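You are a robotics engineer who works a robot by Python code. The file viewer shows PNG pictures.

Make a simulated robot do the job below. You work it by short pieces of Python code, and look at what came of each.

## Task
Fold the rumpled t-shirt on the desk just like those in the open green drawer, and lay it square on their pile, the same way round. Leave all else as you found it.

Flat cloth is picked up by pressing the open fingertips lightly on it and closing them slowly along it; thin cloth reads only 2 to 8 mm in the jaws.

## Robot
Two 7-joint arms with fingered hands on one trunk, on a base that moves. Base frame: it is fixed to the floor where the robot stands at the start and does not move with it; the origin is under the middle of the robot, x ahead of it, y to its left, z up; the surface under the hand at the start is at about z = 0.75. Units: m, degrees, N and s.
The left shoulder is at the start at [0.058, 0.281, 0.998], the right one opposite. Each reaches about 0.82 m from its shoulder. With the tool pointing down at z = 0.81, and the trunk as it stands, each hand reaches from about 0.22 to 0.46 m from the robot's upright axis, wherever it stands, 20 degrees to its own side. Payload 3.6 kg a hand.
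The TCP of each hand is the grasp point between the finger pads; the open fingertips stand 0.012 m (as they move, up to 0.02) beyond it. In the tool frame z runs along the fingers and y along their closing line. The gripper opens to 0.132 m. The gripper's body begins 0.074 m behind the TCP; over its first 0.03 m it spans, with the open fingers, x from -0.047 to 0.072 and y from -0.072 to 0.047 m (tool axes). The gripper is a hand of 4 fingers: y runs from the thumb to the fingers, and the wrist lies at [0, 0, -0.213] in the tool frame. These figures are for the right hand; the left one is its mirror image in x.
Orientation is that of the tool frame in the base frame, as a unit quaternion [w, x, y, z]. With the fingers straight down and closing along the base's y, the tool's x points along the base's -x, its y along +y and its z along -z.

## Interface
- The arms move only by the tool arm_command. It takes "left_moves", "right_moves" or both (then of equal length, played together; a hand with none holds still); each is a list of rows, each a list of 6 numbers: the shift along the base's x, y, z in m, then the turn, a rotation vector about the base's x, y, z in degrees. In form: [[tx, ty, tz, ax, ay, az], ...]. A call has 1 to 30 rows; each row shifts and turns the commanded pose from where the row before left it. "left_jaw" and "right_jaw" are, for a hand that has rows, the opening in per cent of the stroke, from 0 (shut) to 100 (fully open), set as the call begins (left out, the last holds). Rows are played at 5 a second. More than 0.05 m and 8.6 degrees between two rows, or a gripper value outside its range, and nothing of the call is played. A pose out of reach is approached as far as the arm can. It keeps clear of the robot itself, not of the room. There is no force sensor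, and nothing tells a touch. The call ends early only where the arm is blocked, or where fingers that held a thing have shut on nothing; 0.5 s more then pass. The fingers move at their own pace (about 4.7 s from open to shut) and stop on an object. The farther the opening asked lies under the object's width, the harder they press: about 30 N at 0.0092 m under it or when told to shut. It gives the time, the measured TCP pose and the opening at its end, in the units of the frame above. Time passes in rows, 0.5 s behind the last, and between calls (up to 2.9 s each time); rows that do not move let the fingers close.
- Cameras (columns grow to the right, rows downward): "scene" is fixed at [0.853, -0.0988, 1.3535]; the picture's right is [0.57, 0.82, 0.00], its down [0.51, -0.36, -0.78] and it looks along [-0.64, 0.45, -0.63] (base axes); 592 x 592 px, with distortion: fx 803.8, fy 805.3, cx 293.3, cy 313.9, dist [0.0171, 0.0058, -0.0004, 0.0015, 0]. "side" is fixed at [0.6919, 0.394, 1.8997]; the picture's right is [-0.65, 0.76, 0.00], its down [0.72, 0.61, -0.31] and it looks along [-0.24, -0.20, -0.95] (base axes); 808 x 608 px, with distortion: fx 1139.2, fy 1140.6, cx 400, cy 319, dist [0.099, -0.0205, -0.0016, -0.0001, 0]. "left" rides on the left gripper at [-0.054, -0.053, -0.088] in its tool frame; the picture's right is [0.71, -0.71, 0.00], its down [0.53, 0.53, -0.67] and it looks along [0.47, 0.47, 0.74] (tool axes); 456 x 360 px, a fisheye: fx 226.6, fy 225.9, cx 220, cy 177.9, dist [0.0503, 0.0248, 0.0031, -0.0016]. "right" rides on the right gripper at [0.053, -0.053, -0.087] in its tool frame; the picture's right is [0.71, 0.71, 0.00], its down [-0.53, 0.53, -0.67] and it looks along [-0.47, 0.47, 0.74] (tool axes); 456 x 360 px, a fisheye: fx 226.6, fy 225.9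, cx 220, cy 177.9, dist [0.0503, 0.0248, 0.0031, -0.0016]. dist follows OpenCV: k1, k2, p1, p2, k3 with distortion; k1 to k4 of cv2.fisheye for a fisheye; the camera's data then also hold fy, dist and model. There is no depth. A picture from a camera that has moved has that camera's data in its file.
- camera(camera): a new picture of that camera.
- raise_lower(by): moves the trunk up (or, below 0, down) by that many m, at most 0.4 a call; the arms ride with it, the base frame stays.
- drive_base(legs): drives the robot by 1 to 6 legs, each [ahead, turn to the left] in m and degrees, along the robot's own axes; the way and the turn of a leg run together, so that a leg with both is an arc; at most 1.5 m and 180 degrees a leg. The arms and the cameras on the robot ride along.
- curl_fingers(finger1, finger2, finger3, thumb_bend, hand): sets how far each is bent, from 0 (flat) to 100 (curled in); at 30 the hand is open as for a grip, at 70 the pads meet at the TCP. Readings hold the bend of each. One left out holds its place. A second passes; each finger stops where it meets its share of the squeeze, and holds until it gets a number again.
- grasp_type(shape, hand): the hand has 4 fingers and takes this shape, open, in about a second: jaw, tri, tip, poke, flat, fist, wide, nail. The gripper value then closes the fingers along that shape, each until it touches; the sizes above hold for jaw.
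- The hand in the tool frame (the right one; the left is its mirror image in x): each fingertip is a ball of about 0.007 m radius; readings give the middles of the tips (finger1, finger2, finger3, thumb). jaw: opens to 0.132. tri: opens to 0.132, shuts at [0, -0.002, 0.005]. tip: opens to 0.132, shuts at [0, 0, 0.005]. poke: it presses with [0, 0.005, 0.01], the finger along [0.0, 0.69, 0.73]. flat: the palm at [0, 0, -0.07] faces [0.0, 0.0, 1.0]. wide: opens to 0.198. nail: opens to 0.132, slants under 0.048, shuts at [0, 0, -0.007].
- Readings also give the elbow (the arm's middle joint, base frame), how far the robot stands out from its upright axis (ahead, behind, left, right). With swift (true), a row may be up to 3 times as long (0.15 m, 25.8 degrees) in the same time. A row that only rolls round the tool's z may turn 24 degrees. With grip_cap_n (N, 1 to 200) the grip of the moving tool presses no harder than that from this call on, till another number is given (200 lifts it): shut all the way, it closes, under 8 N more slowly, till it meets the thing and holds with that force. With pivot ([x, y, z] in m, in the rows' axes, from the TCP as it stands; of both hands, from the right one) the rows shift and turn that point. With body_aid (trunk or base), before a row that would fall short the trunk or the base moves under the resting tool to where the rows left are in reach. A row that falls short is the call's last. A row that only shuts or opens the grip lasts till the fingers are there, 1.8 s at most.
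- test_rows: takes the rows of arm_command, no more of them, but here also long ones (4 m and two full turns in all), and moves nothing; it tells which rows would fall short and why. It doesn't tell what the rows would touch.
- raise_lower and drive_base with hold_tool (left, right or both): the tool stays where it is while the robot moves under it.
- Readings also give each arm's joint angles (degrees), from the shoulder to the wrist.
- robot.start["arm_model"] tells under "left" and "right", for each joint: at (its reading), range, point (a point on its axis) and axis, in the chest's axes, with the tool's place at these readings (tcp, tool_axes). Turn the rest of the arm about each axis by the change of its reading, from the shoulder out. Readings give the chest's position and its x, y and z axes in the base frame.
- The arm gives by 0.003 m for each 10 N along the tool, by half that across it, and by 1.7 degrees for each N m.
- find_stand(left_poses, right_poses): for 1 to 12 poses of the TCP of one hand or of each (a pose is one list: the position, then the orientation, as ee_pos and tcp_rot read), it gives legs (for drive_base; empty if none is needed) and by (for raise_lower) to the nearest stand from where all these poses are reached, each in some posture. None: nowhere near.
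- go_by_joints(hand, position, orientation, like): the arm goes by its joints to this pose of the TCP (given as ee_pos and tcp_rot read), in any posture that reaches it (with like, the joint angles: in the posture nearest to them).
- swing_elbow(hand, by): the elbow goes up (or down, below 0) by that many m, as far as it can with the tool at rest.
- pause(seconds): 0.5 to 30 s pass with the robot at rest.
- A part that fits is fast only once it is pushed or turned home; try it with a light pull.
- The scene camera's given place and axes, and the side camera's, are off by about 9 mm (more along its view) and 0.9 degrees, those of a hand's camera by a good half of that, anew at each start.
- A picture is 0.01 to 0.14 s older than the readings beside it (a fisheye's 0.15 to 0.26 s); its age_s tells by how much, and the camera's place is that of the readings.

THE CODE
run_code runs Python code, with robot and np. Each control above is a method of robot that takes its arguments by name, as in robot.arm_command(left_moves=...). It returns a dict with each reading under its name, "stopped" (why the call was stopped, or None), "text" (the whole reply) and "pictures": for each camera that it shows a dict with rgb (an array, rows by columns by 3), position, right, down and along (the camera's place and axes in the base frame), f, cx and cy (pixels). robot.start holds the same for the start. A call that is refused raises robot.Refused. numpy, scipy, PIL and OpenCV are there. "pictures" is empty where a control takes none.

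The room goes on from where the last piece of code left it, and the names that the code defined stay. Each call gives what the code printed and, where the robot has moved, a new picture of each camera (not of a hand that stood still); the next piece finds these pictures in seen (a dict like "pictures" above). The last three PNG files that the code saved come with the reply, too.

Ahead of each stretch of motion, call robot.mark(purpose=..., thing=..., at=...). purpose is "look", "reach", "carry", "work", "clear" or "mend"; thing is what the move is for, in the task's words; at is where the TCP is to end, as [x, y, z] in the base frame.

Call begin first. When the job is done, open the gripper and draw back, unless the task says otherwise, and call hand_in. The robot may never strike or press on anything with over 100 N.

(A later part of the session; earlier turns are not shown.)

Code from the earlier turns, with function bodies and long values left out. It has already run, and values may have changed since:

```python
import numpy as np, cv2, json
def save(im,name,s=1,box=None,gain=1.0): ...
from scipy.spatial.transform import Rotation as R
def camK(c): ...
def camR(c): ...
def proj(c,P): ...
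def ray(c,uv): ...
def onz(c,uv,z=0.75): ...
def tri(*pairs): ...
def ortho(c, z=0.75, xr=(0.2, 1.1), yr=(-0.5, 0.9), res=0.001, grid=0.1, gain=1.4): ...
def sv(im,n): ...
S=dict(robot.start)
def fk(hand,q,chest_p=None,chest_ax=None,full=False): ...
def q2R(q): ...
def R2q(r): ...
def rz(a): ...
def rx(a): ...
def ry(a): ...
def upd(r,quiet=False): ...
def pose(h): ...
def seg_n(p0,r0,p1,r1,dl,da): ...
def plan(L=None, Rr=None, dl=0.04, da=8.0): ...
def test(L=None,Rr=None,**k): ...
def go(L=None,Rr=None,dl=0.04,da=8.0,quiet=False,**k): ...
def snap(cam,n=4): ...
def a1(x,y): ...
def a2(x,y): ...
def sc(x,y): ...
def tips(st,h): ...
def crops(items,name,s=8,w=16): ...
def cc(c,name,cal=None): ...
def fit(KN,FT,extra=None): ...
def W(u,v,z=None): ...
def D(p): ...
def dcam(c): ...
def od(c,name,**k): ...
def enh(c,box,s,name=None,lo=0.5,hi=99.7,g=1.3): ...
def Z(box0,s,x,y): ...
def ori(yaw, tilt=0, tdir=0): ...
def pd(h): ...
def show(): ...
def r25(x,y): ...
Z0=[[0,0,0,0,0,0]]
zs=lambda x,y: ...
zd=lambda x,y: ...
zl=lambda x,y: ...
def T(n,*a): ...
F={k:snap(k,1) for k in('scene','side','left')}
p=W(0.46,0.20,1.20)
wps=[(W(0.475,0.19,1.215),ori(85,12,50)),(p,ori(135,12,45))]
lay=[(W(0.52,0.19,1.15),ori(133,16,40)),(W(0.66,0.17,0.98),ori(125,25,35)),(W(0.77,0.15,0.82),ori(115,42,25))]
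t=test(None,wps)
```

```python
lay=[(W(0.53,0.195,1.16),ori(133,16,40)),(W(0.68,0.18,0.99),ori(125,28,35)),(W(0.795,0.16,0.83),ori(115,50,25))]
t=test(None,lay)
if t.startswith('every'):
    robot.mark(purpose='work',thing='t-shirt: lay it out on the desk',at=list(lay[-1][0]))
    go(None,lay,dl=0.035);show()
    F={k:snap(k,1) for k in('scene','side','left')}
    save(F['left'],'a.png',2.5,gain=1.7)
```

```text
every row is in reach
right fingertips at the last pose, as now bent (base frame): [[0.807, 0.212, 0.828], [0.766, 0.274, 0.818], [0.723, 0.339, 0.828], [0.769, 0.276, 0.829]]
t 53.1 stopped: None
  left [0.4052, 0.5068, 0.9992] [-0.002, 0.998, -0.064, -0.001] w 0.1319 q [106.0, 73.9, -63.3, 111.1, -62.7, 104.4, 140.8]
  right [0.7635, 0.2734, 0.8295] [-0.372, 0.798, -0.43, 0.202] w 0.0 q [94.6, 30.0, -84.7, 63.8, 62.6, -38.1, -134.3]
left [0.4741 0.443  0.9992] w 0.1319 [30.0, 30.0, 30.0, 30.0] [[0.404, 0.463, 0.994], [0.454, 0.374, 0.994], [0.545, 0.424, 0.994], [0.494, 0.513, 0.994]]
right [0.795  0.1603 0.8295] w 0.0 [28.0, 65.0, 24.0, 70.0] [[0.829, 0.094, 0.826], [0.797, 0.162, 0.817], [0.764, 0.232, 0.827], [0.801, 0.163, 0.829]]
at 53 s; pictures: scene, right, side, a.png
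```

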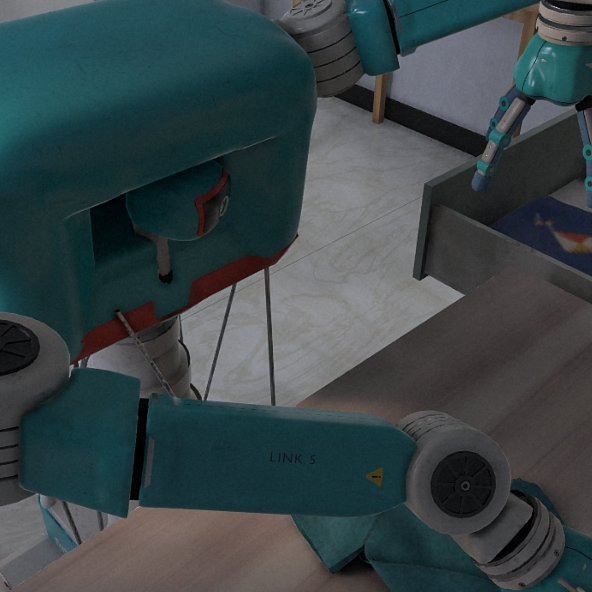

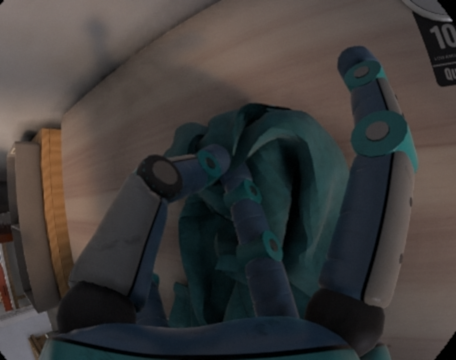

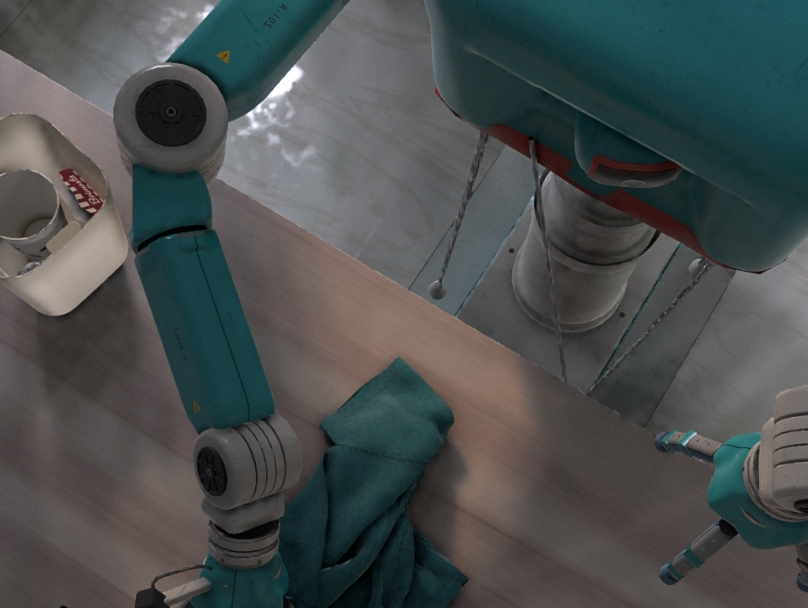

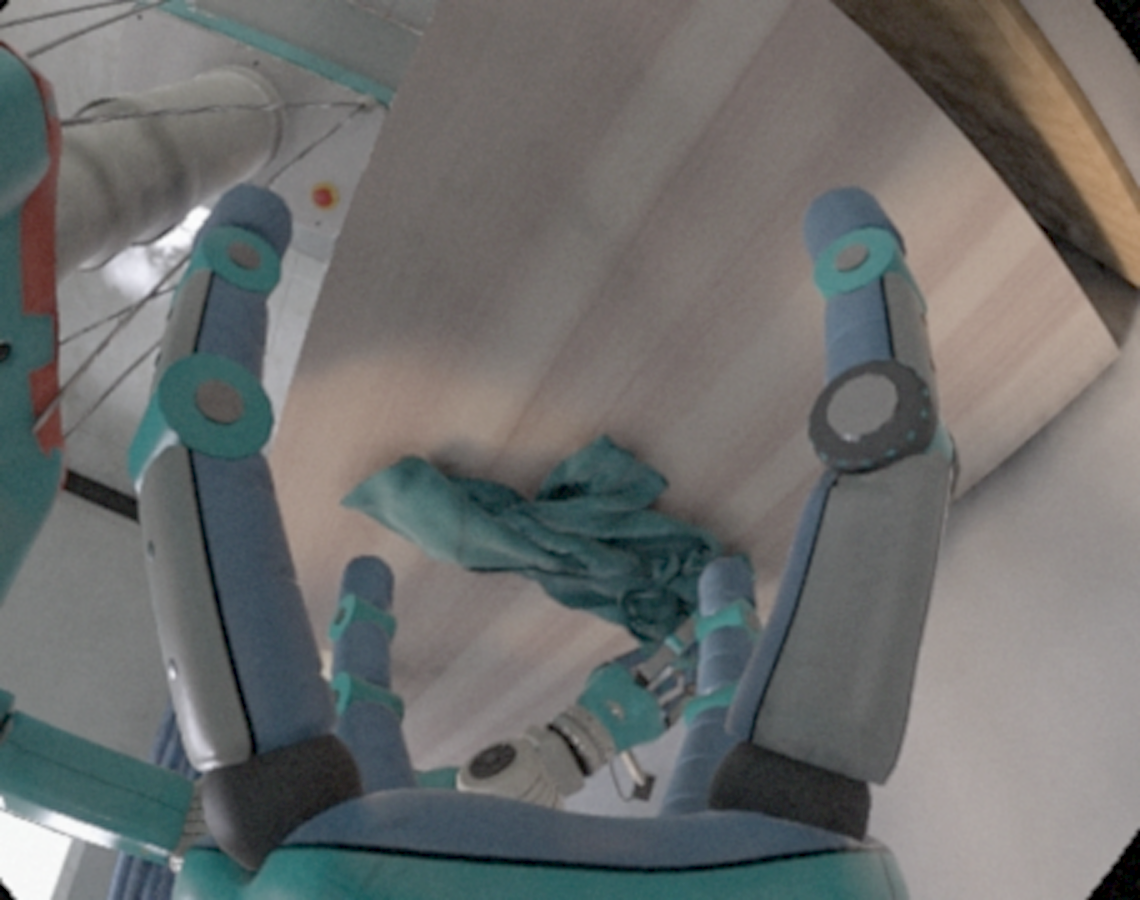

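```python
wp=[(W(0.76,0.13,0.90),ori(110,45,25)),(W(0.62,0.04,0.98),ori(40,15,25)),(W(0.47,-0.01,0.98),ori(-25,0,25))]
t=test(None,wp)
if t.startswith('every'):
    robot.mark(purpose='clear',thing='hem of the t-shirt',at=list(wp[0][0]))
    upd(robot.arm_command(right_moves=Z0,right_jaw=45))
    go(None,wp[:1],dl=0.03,right_jaw=55)
    robot.mark(purpose='reach',thing='shoulders of the t-shirt',at=list(wp[-1][0]))
    go(None,wp[1:],dl=0.04,da=8.4);show()
    G={k:snap(k,3) for k in('scene','side','left','right')}
    k=dict(z=0.76,xr=(0.36,0.92),yr=(-0.02,0.42),res=0.0008,grid=0.05,gain=2)
    sv(np.hstack([od(G['side'],'side',**k),od(G['left'],'left',**k)]),'a.png')
    sv(np.hstack([od(G['scene'],'scene',**k),od(G['right'],'right',**k)]),'b.png')
```

```text
every row is in reach
right fingertips at the last pose, as now bent (base frame): [[0.395, 0.079, 0.976], [0.469, 0.065, 0.97], [0.541, 0.035, 0.978], [0.466, 0.055, 0.975]]
t 54.6 stopped: None
  left [0.4051, 0.5068, 0.9992] [-0.002, 0.998, -0.064, -0.001] w 0.1319 q [106.0, 73.9, -63.3, 111.1, -62.7, 104.5, 140.8]
  right [0.7635, 0.2734, 0.8298] [-0.373, 0.797, -0.43, 0.202] w 0.0595 q [94.7, 30.0, -84.7, 63.8, 62.5, -38.1, -134.2]
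t 55.6 stopped: None
  left [0.4053, 0.5069, 0.999] [-0.001, 0.998, -0.064, -0.001] w 0.1319 q [106.0, 73.9, -63.3, 111.1, -62.7, 104.4, 140.8]
  right [0.733, 0.2383, 0.9006] [-0.345, 0.793, -0.473, 0.165] w 0.0721 q [100.2, 40.0, -80.7, 75.8, 72.5, -49.7, -133.5]
t 59.4 stopped: None
  left [0.4051, 0.5069, 0.9992] [-0.001, 0.998, -0.064, -0.001] w 0.1319 q [106.1, 73.8, -63.3, 111.0, -62.7, 104.5, 140.8]
  right [0.4659, 0.0584, 0.9796] [-0.001, 0.148, 0.989, 0.0] w 0.0721 q [116.9, 68.9, -78.7, 112.1, 119.6, -93.8, 3.9]
left [0.474  0.4431 0.9992] w 0.1319 [30.0, 30.0, 30.0, 30.0] [[0.404, 0.463, 0.994], [0.454, 0.374, 0.995], [0.545, 0.424, 0.994], [0.494, 0.513, 0.994]]
right [ 0.4695 -0.0095  0.9796] w 0.0721 [8.0, 48.0, 7.0, 48.0] [[0.385, 0.031, 0.986], [0.488, 0.029, 0.975], [0.554, -0.05, 0.987], [0.451, -0.048, 0.974]]
at 59 s; pictures: scene, right, side, a.png, b.png
```

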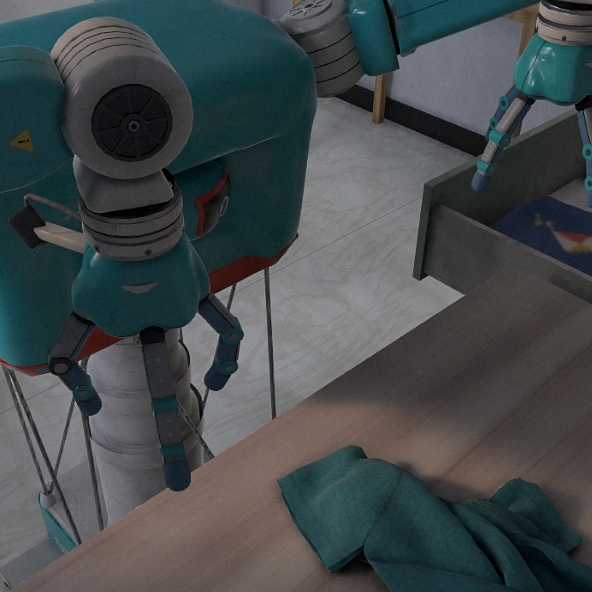

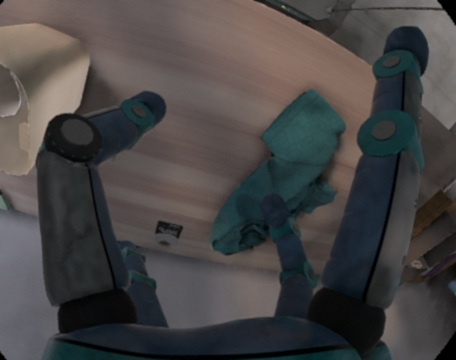

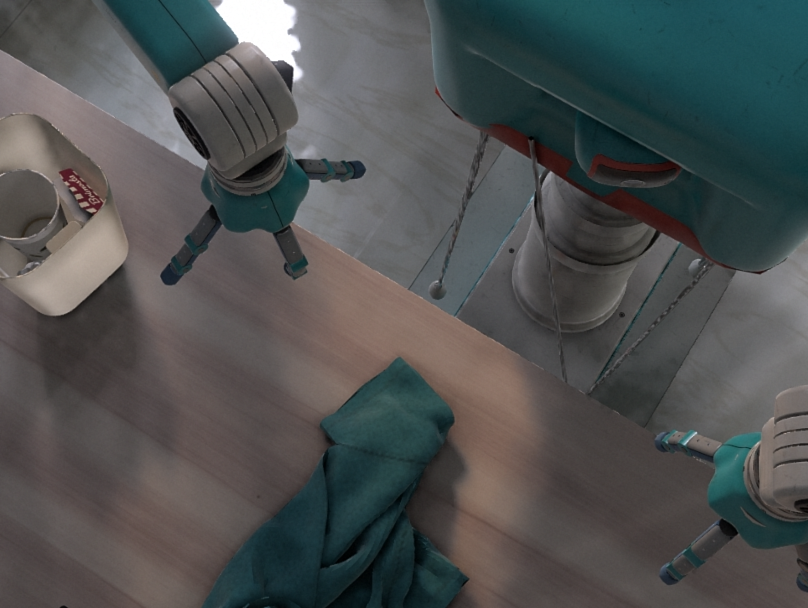

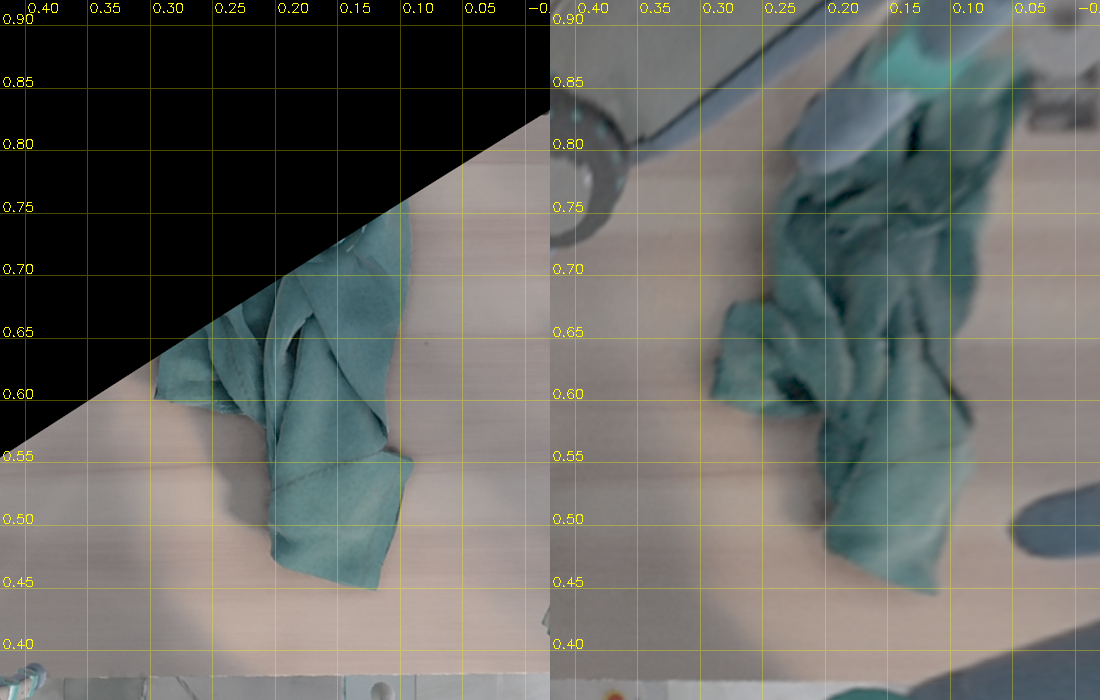

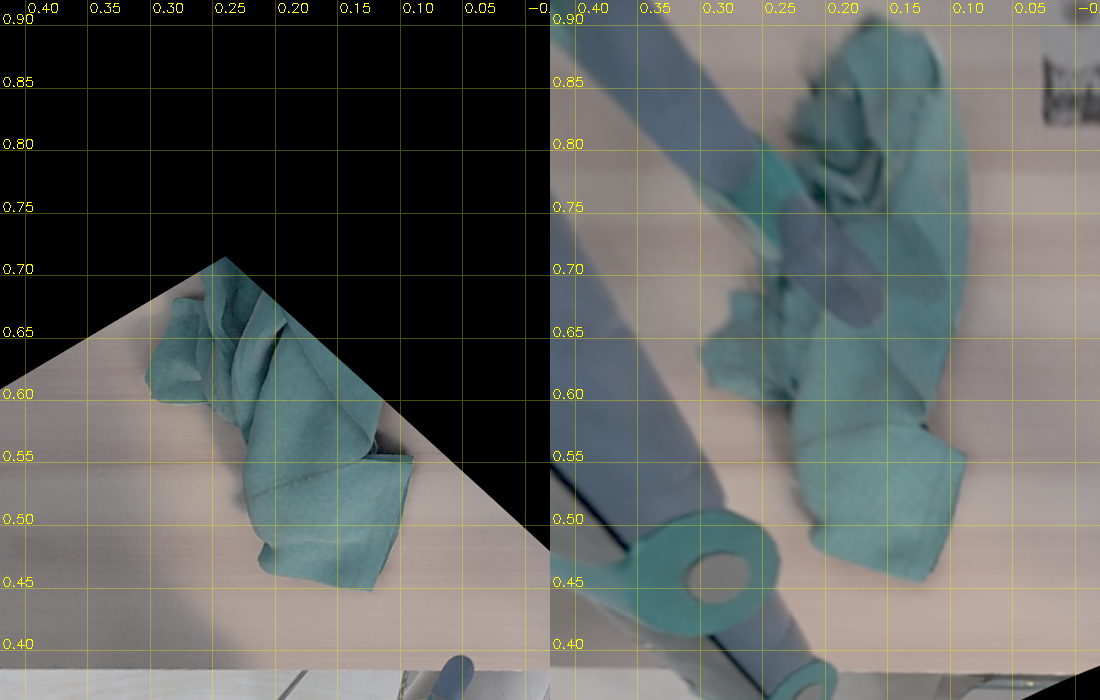

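```python
enh(G['scene'],(265,430,592,592),4,'a.png',g=1.5);enh(G['side'],(270,345,490,608),4,'b.png',g=1.5);enh(G['left'],(130,160,310,280),7,'c.png',g=1.5)
```

```text
at 59 s; pictures: a.png, b.png, c.png
```

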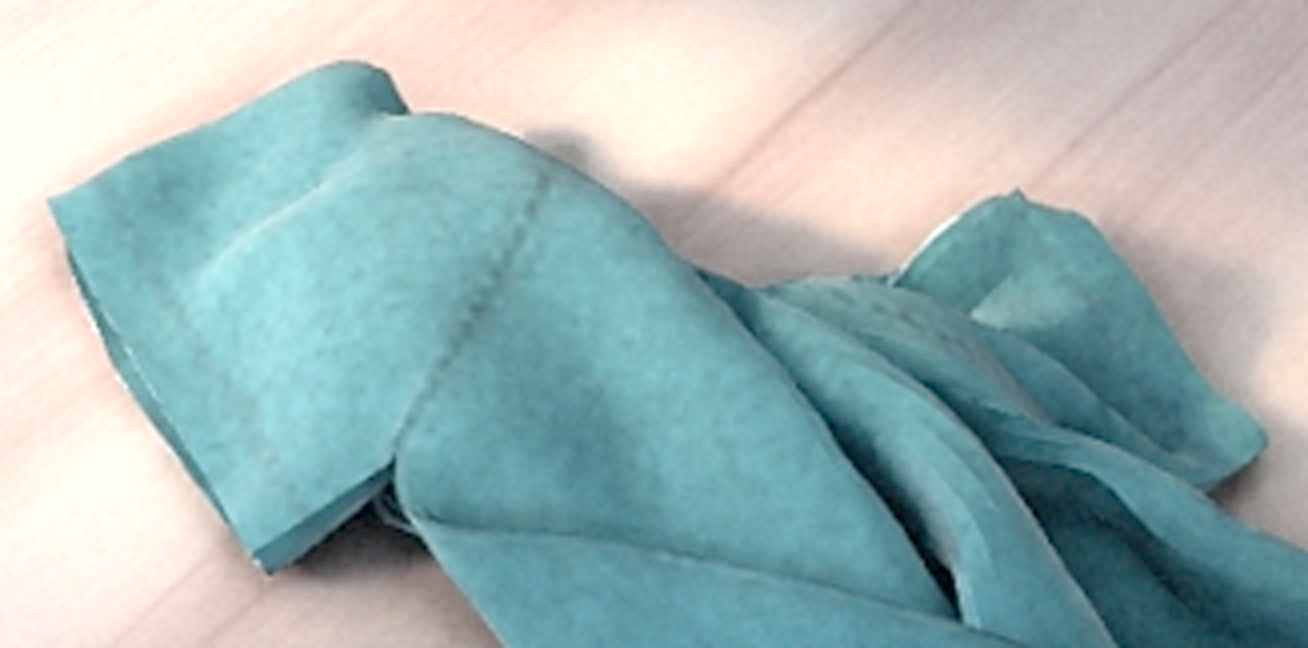

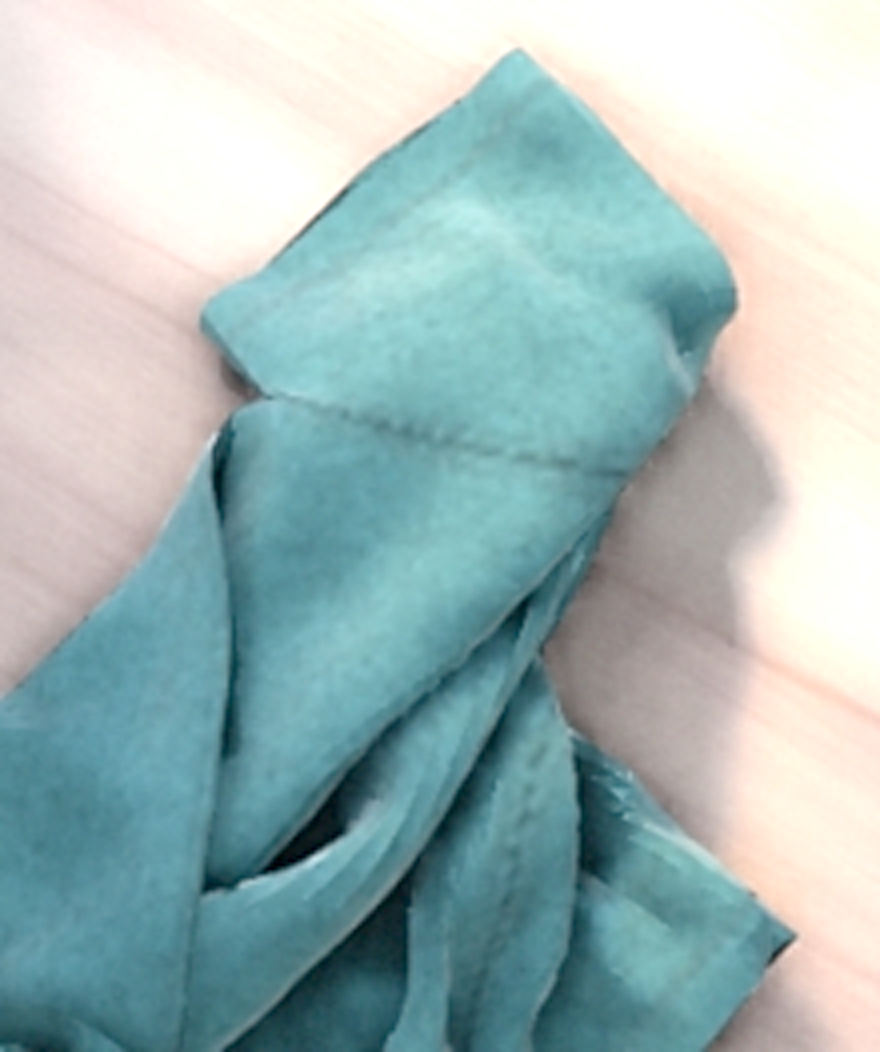

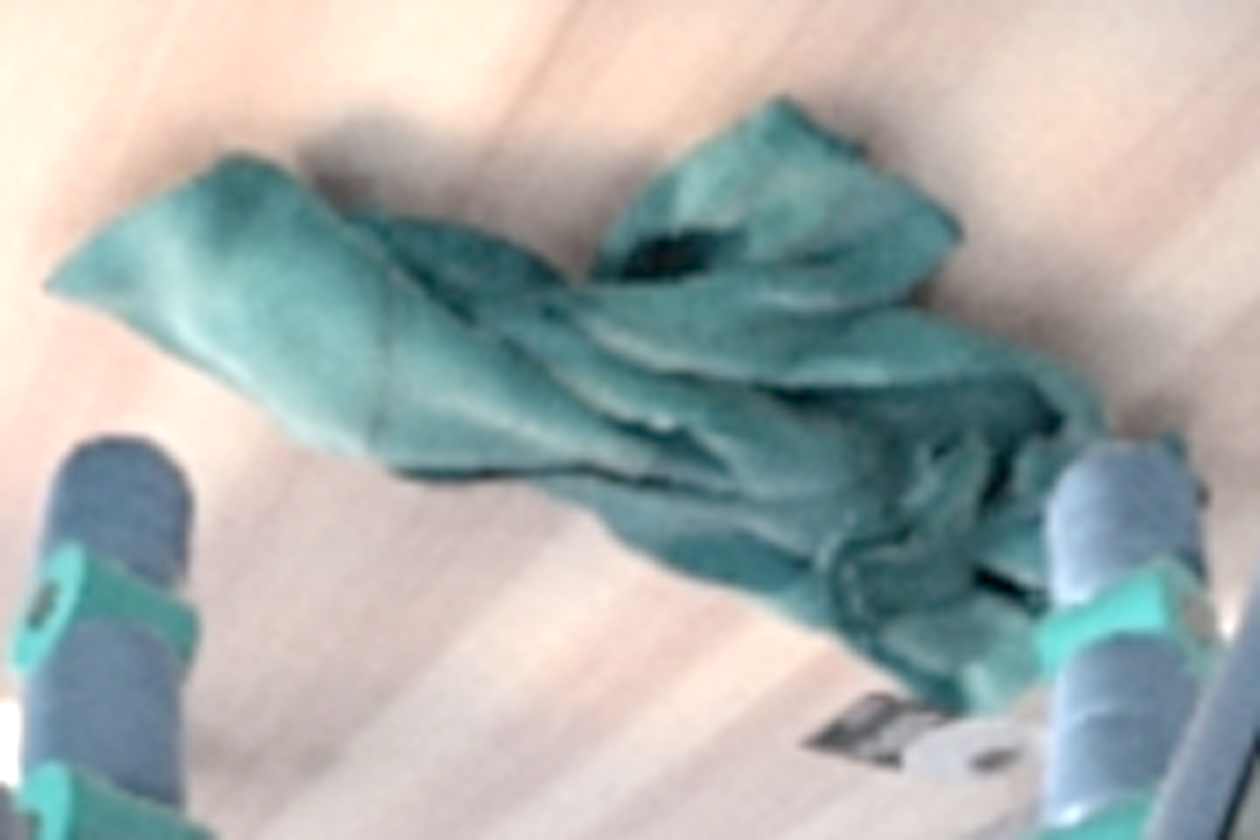

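```python
g={k:cc(G[k],k) for k in G}
zs=lambda x,y:(g['scene'],Z((265,430),4,x,y));zd=lambda x,y:(g['side'],Z((270,345),4,x,y));zl=lambda x,y:(g['left'],Z((130,160),7,x,y))
T('R cuff top',zs(50,202),zd(518,48),zl(47,288));T('R fold',zs(360,63),zd(735,285),zl(232,155));T('R cuff bot',zs(255,555),zd(203,320));T('R armpit',zs(397,450),zd(268,397));T('R seam',zs(548,170),zd(630,472))
T('L cuff top',zs(1018,192),zd(795,935),zl(783,97));T('L cuff bot',zs(1265,440),zl(962,238));T('L edge',zs(925,240),zd(700,850));T('L inner',zd(575,730),zl(590,280))
oL=ori(98,0,0)
gL=W(0.597,0.248,0.762)
t=test([(gL+[0,0,0.07],oL),(gL,oL)])
if t.startswith('every'):
    robot.mark(purpose='reach',thing='left shoulder of the t-shirt',at=list(gL))
    upd(robot.grasp_type(shape='tip',hand='left'),quiet=True)
    go([(W(0.58,0.28,0.90),oL),(gL+[0,0,0.06],oL)],left_jaw=31);show()
    H={k:snap(k,2) for k in('left',)}
    sv(od(H['left'],'left',z=0.76,xr=(0.48,0.70),yr=(0.12,0.36),res=0.0003,grid=0.02,gain=2),'a.png')
```

```text
R cuff top [0.448 0.12  0.765] [0.0021 0.0011 0.0032]
R fold [0.475 0.203 0.77 ] [0.0023 0.0026 0.0043]
R cuff bot [0.551 0.091 0.761] [0.0011 0.0011]
R armpit [0.563 0.12  0.784] [0.0004 0.0004]
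R seam [0.531 0.205 0.78 ] [0.0006 0.0006]
L cuff top [0.602 0.296 0.763] [0.0016 0.0009 0.0016]
L cuff bot [0.679 0.276 0.762] [0.003 0.003]
L edge [0.597 0.267 0.764] [0.0003 0.0003]
L inner [0.587 0.224 0.778] [0.0048 0.0048]
every row is in reach
left fingertips at the last pose, as now bent (base frame): [[0.534, 0.402, 0.757], [0.485, 0.311, 0.757], [0.575, 0.262, 0.757], [0.625, 0.352, 0.757]]
t 63.2 stopped: None
  left [0.5549, 0.3322, 0.8218] [0.002, 0.801, -0.599, 0.002] w 0.0415 q [95.7, 30.6, -72.1, 76.6, -87.5, 91.3, 74.1]
  right [0.4665, 0.0583, 0.9804] [-0.001, 0.147, 0.989, -0.001] w 0.0721 q [116.9, 68.8, -78.7, 111.9, 119.7, -93.9, 3.6]
left [0.597  0.2486 0.8218] w 0.0415 [8.0, 58.0, 9.0, 57.0] [[0.584, 0.34, 0.828], [0.57, 0.244, 0.817], [0.61, 0.157, 0.828], [0.623, 0.252, 0.817]]
right [ 0.47   -0.0097  0.9804] w 0.0721 [8.0, 48.0, 7.0, 48.0] [[0.386, 0.03, 0.987], [0.488, 0.029, 0.976], [0.555, -0.05, 0.988], [0.452, -0.048, 0.975]]
at 63 s; pictures: scene, left, side, a.png
```

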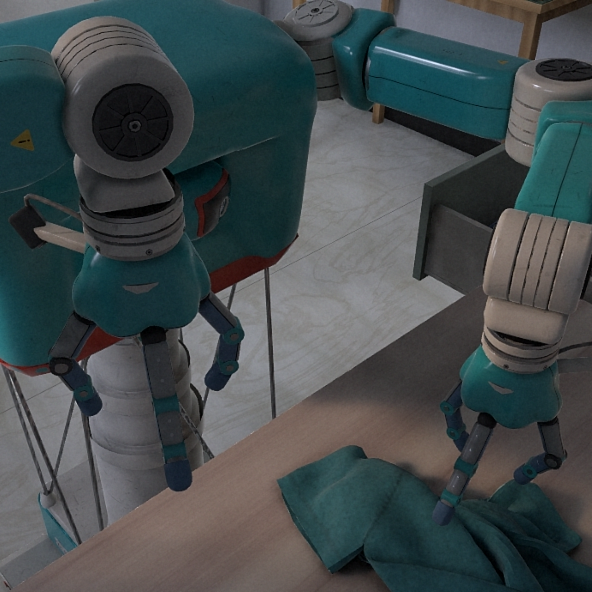

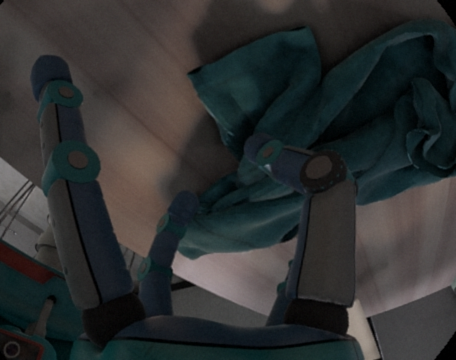

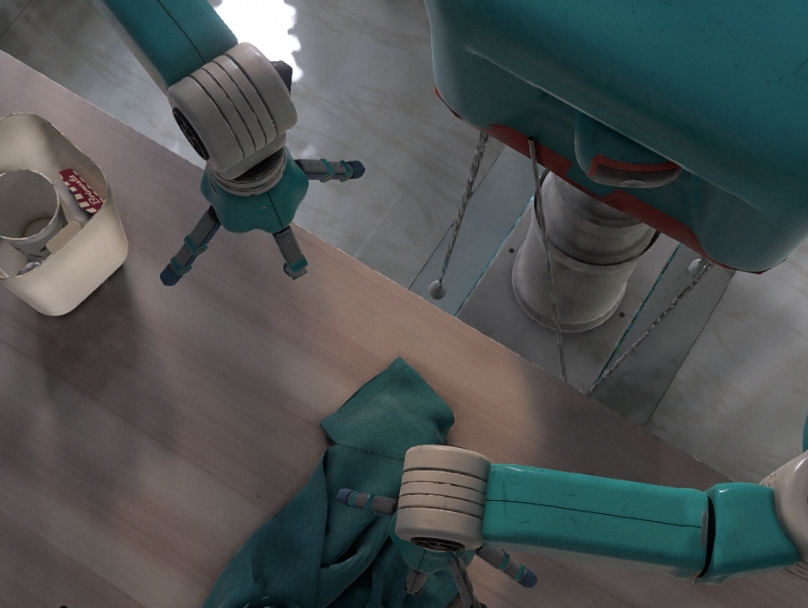

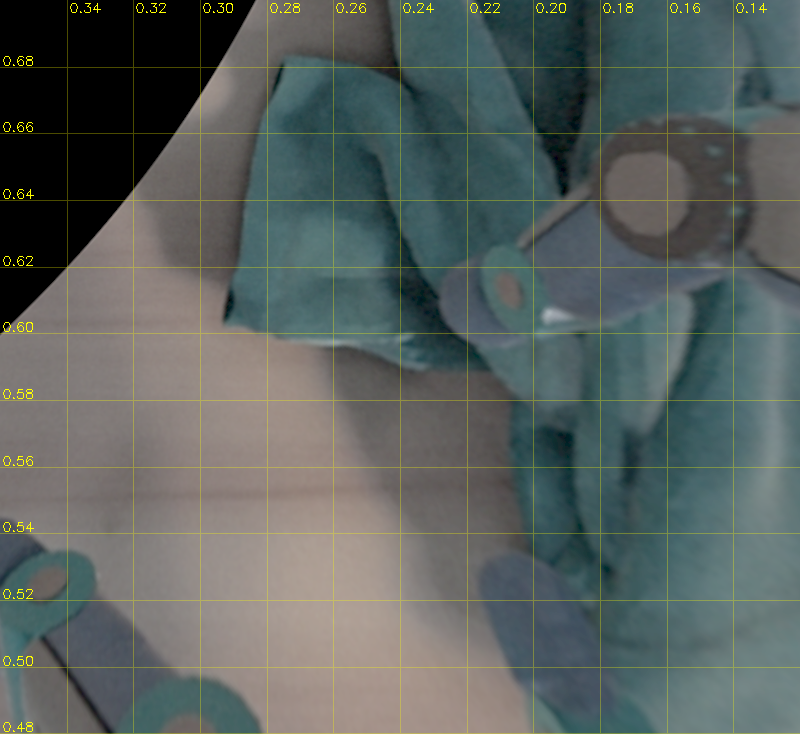

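```python
gL=W(0.597,0.248,0.761)
go([(gL+[0,0,0.015],oL,0.025),(gL,oL,0.0075)]);show();print(S['left_fingertips'])
H1=snap('left',2);enh(H1,(100,10,360,270),3.5,'a.png',g=1.5)
```

```text
t 64.5 stopped: None
  left [0.5555, 0.3308, 0.7665] [-0.005, 0.802, -0.598, 0.002] w 0.0425 q [91.4, 28.6, -75.2, 76.1, -91.8, 86.6, 74.5]
  right [0.4661, 0.0582, 0.9804] [-0.001, 0.147, 0.989, 0.0] w 0.0721 q [116.8, 68.8, -78.7, 111.9, 119.6, -93.9, 3.6]
left [0.5974 0.2471 0.7665] w 0.0425 [8.0, 58.0, 7.0, 57.0] [[0.584, 0.339, 0.773], [0.571, 0.243, 0.761], [0.611, 0.156, 0.774], [0.624, 0.251, 0.763]]
right [ 0.4696 -0.0097  0.9804] w 0.0721 [8.0, 48.0, 7.0, 48.0] [[0.385, 0.03, 0.987], [0.488, 0.029, 0.976], [0.555, -0.05, 0.988], [0.452, -0.048, 0.975]]
[[-0.0926, -0.0004, -0.0064], [0.0003, 0.0273, 0.0052], [0.0922, -0.0002, -0.0073], [0.0003, -0.0264, 0.0042]]
at 65 s; pictures: scene, left, side, a.png
```

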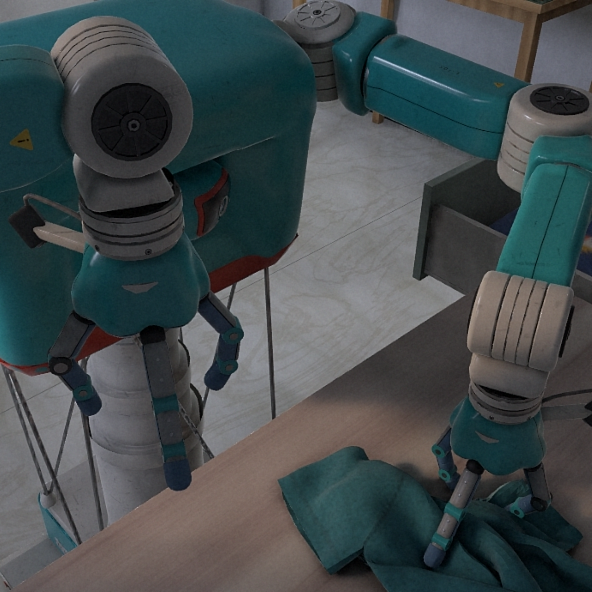

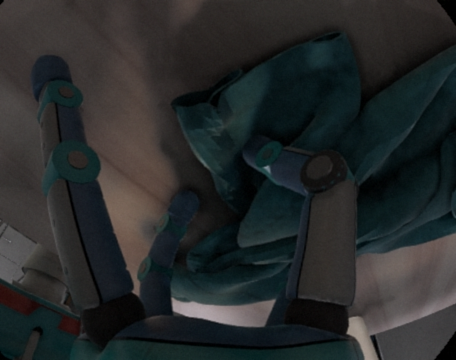

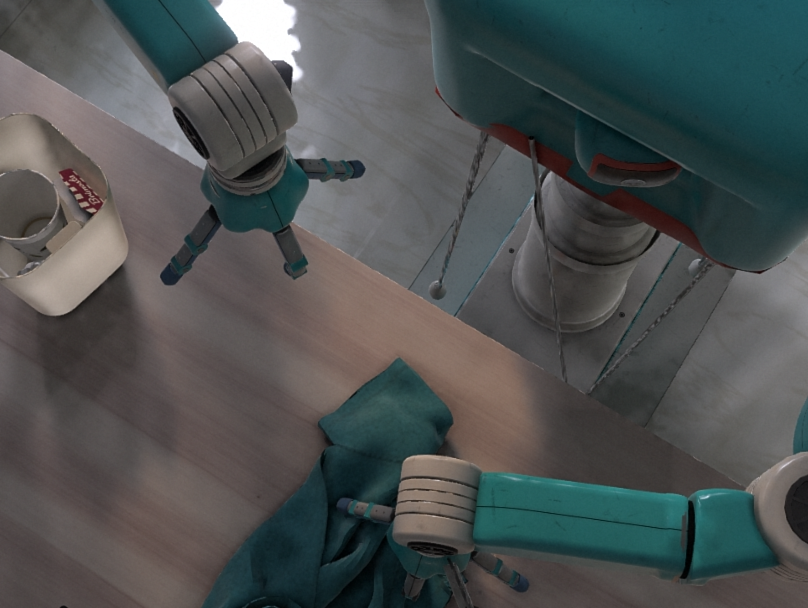

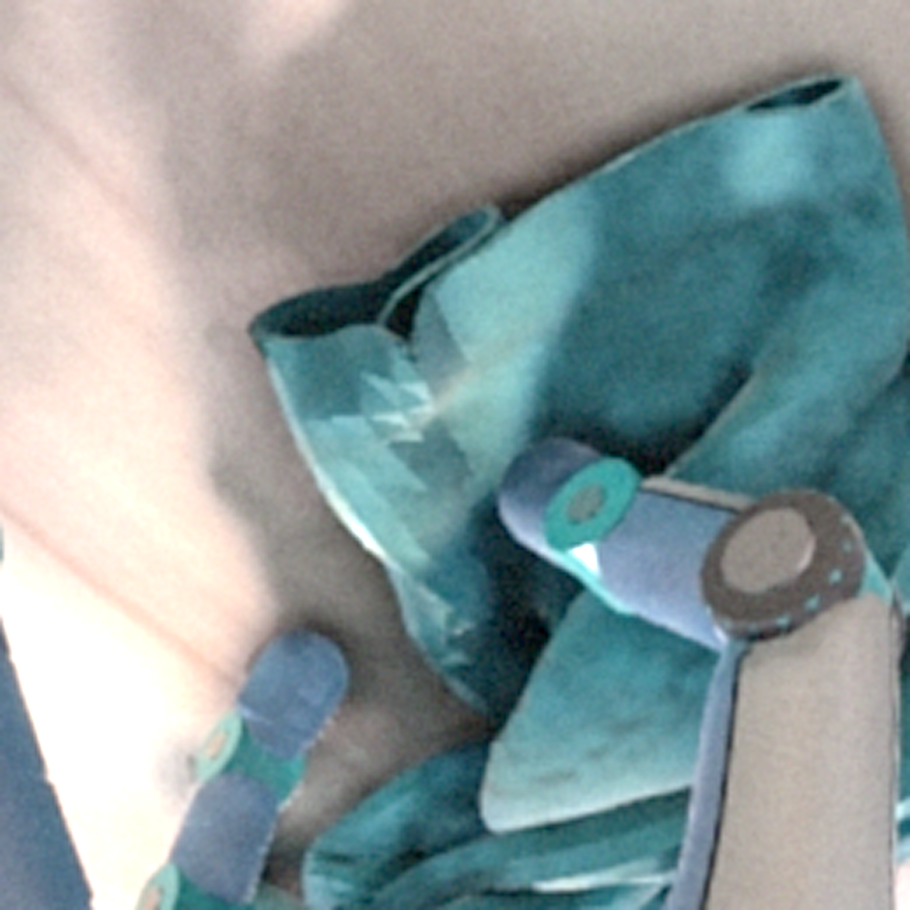

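```python
robot.mark(purpose='work',thing='left shoulder of the t-shirt',at=list(gL))
upd(robot.arm_command(left_moves=[[0,0,0.001,0,0,0]]+Z0,left_jaw=0));show();print(S['left_fingertips'])
H1=snap('left',2);enh(H1,(100,10,360,270),3.5,'a.png',g=1.5)
```

```text
t 65.5 stopped: None
  left [0.5557, 0.3307, 0.7667] [-0.004, 0.799, -0.601, 0.002] w 0.0228 q [91.4, 28.6, -75.1, 76.0, -91.7, 86.6, 74.0]
  right [0.4662, 0.0582, 0.9804] [-0.001, 0.147, 0.989, 0.0] w 0.0721 q [116.9, 68.8, -78.7, 111.9, 119.6, -93.9, 3.6]
left [0.5976 0.247  0.7667] w 0.0228 [8.0, 64.0, 7.0, 63.0] [[0.585, 0.339, 0.773], [0.581, 0.244, 0.761], [0.611, 0.154, 0.774], [0.614, 0.249, 0.763]]
right [ 0.4697 -0.0097  0.9804] w 0.0721 [8.0, 48.0, 7.0, 48.0] [[0.385, 0.03, 0.987], [0.488, 0.029, 0.976], [0.555, -0.05, 0.988], [0.452, -0.048, 0.975]]
[[-0.0926, -0.0004, -0.0064], [0.0004, 0.0168, 0.0051], [0.0942, -0.0007, -0.0071], [-0.0001, -0.0165, 0.0042]]
at 67 s; pictures: scene, left, side, a.png
```

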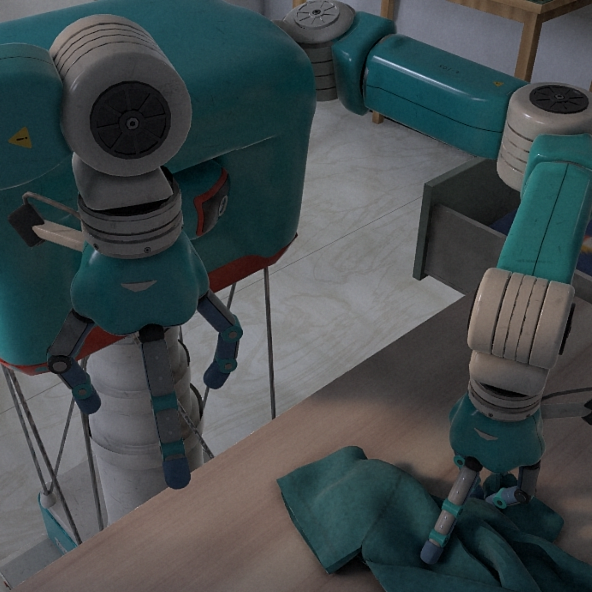

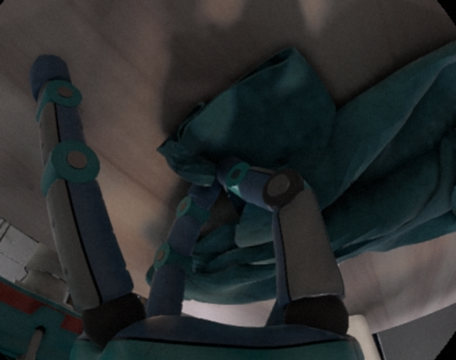

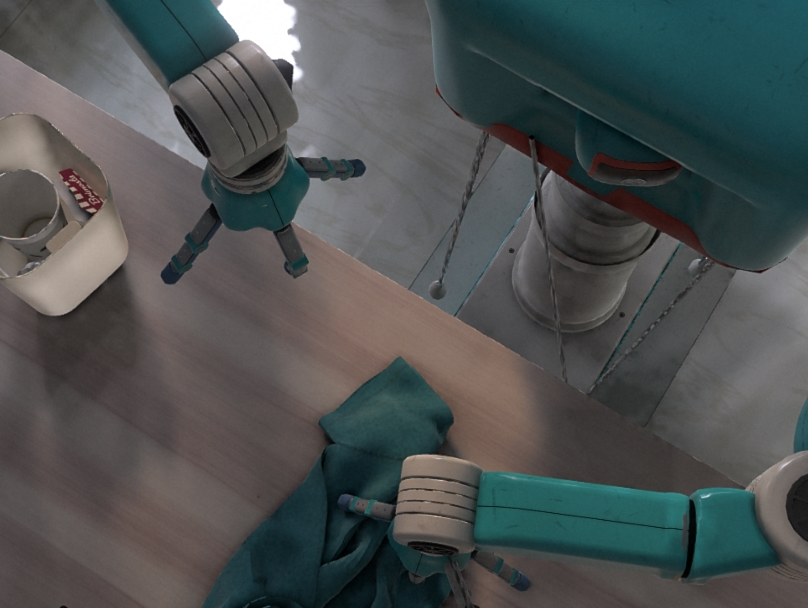

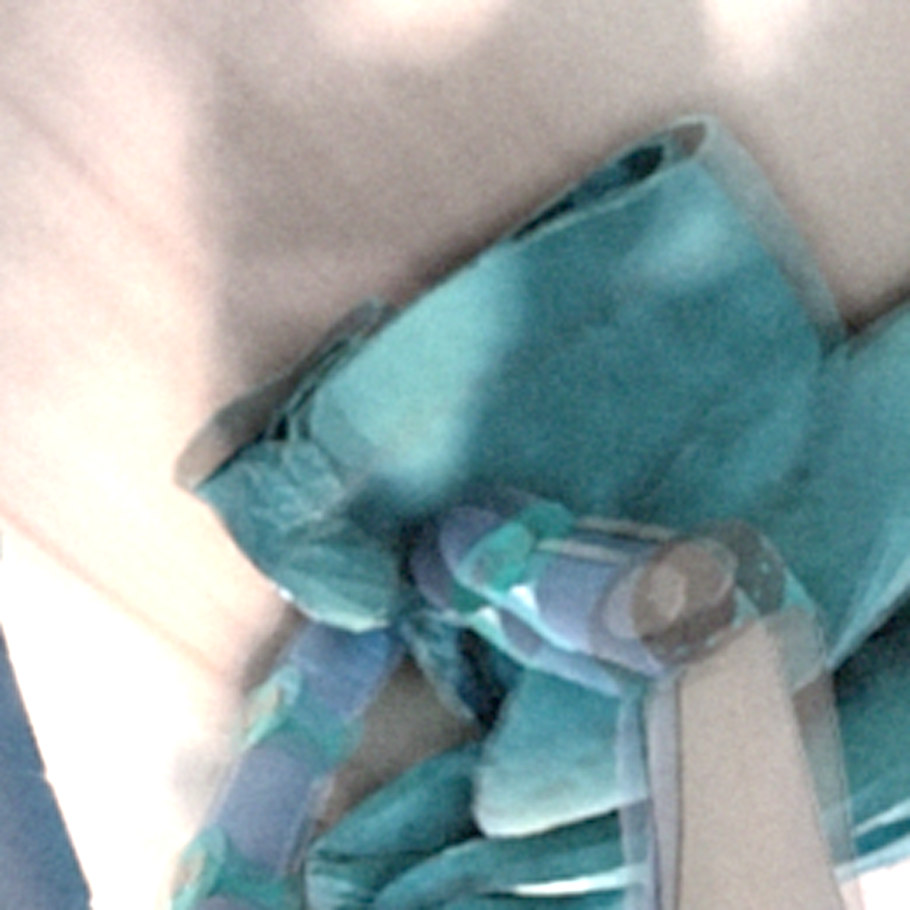

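```python
oR=ori(-104,0,0)
gR=W(0.468,0.178,0.764)
LW=[(W(0.597,0.255,0.785),oL),(W(0.60,0.33,0.82),ori(95,12,-90))]
RW=[(W(0.47,0.03,0.94),ori(-50)),(gR+[0,0,0.06],oR)]
t=test(LW,RW)
if t.startswith('every'):
    robot.mark(purpose='reach',thing='right shoulder of the t-shirt',at=list(gR))
    go(LW,RW,dl=0.035,right_jaw=31);show()
    H={k:snap(k,1) for k in('right','left')}
    sv(od(H['right'],'right',z=0.765,xr=(0.38,0.60),yr=(0.06,0.30),res=0.0003,grid=0.02,gain=2),'a.png')
```

```text
every row is in reach
left fingertips at the last pose, as now bent (base frame): [[0.526, 0.493, 0.798], [0.539, 0.411, 0.809], [0.565, 0.332, 0.835], [0.551, 0.414, 0.812]]
right fingertips at the last pose, as now bent (base frame): [[0.447, 0.336, 0.83], [0.48, 0.239, 0.818], [0.428, 0.15, 0.83], [0.395, 0.248, 0.817]]
t 70.2 stopped: None
  left [0.546, 0.4141, 0.816] [0.073, 0.781, -0.617, 0.07] w 0.0 q [86.0, 48.0, -66.4, 88.2, -83.8, 83.8, 63.1]
  right [0.4376, 0.2433, 0.8235] [-0.001, 0.742, 0.67, -0.004] w 0.0405 q [117.0, 32.3, -95.7, 102.4, 110.5, -68.8, 100.7]
left [0.6001 0.3309 0.816 ] w 0.0 [28.0, 69.0, 17.0, 68.0] [[0.593, 0.404, 0.798], [0.594, 0.329, 0.809], [0.607, 0.248, 0.833], [0.606, 0.331, 0.812]]
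right [0.4681 0.1776 0.8235] w 0.0405 [5.0, 58.0, 6.0, 58.0] [[0.492, 0.271, 0.834], [0.495, 0.171, 0.818], [0.445, 0.086, 0.832], [0.442, 0.185, 0.818]]
at 71 s; pictures: scene, right, left, side, a.png
```

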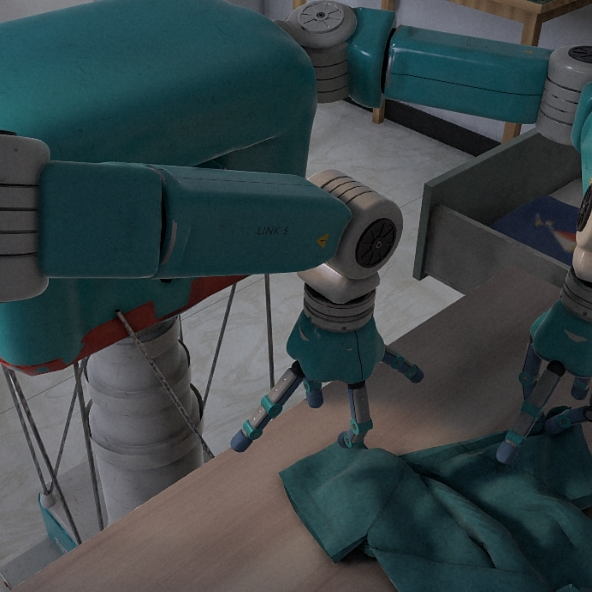

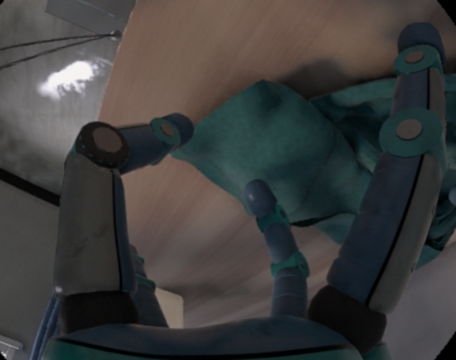

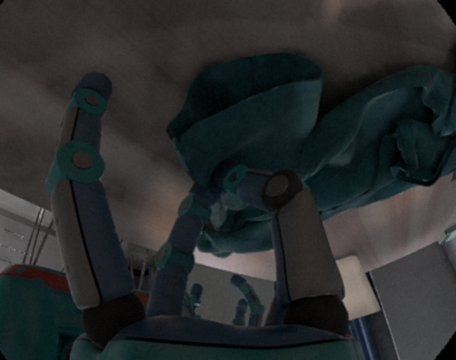

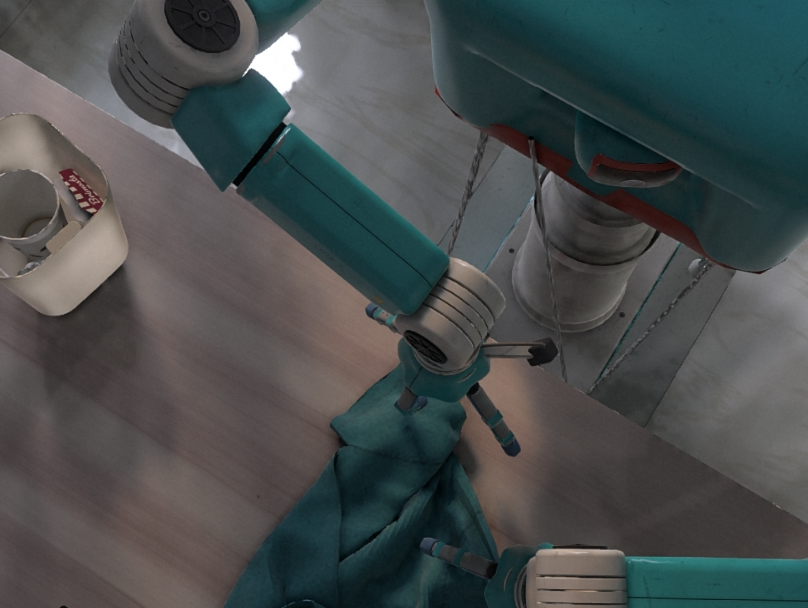

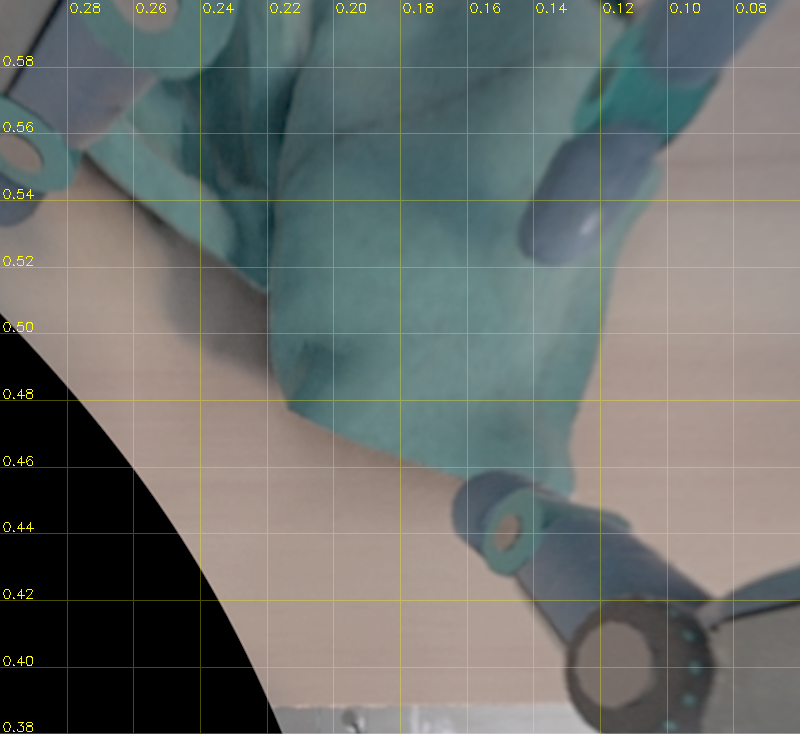

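```python
CMD={h:pose(h) for h in('left','right')}
def sync():
    for h in CMD: CMD[h]=pose(h)
def plan(L=None,Rr=None,dl=0.04,da=8.0):
    ws={h:w for h,w in(('left',L),('right',Rr)) if w is not None}
    cur={h:CMD[h] for h in ws};rows={h:[] for h in ws}
    m=len(next(iter(ws.values())))
    for i in range(m):
        tg={h:(np.array(ws[h][i][0],float) if ws[h][i][0] is not None else cur[h][0], ws[h][i][1] if ws[h][i][1] is not None else cur[h][1]) for h in ws}
        ds=[w[i][2] for w in ws.values() if len(w[i])>2]
        d_=min(ds) if ds and dl<0.5 else dl
        n=max(seg_n(*cur[h],*tg[h],d_,da) for h in ws)
        for h in ws:
            dp=(tg[h][0]-cur[h][0])/n;dr=np.degrees((tg[h][1]*cur[h][1].inv()).as_rotvec())/n
            rows[h]+=[[float(x) for x in list(dp)+list(dr)]]*n;cur[h]=tg[h]
    return {h+'_moves':rows[h] for h in ws}
def cmd(quiet=False,**k):
    r=robot.arm_command(**k);upd(r,quiet=True)
    for h in CMD:
        for row in k.get(h+'_moves',[]):
            CMD[h]=(CMD[h][0]+row[:3],R.from_rotvec(np.radians(row[3:]))*CMD[h][1])
    if r['stopped']: print('STOP',r['text']);sync()
    if not quiet:
        print('t',S['time_s'])
        for h in CMD:
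            if h+'_moves' in k: print(' ',h,pd(h),'err mm',(D(pose(h)[0]-CMD[h][0])*1000).round(1),'deg %.1f'%np.degrees((pose(h)[1]*CMD[h][1].inv()).magnitude()),'w',S[h+'_gripper_width'],S[h+'_bend'],'q',S[h+'_joint angles'])
    return r
def go(L=None,Rr=None,dl=0.04,da=8.0,quiet=False,**k):
    rows=plan(L,Rr,dl,da);n=len(next(iter(rows.values())))
    for i in range(0,n,30):
        r=cmd(quiet=quiet or i+30<n,**{a:b[i:i+30] for a,b in rows.items()},**k)
        if r['stopped']: break
    return r
gR=W(0.468,0.180,0.763)
go(None,[(gR+[0,0,0.015],oR,0.025),(gR,oR,0.0076)]);show()
H1=snap('right',1)
e=pose('right')[0][2]-CMD['right'][0][2]
if e>0.0015:
    robot.mark(purpose='work',thing='right shoulder of the t-shirt',at=list(gR))
    cmd(right_moves=Z0*2,right_jaw=0)
H2=snap('right',1)
sv(np.hstack([enh(H1,(110,20,350,260),3),enh(H2,(110,20,350,260),3)]),'a.png')
```

```text
t 71.7
  right [0.469  0.1807 0.7667] err mm [1.  0.7 3.7] deg 0.7 w 0.0415 [5.0, 59.0, 6.0, 58.0] q [112.7, 28.7, -100.4, 102.2, 103.8, -62.6, 103.6]
left [0.5991 0.3307 0.8162] w 0.0 [28.0, 69.0, 17.0, 68.0] [[0.592, 0.404, 0.798], [0.593, 0.328, 0.809], [0.606, 0.247, 0.833], [0.605, 0.33, 0.812]]
right [0.469  0.1807 0.7667] w 0.0415 [5.0, 59.0, 6.0, 58.0] [[0.492, 0.274, 0.778], [0.494, 0.174, 0.763], [0.446, 0.089, 0.774], [0.443, 0.188, 0.761]]
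t 74.6
  right [0.4682 0.1811 0.766 ] err mm [0.2 1.1 3. ] deg 0.5 w 0.001 [20.0, 70.0, 18.0, 70.0] q [112.6, 28.7, -100.4, 102.2, 104.0, -62.5, 103.5]
at 75 s; pictures: scene, right, side, a.png
```

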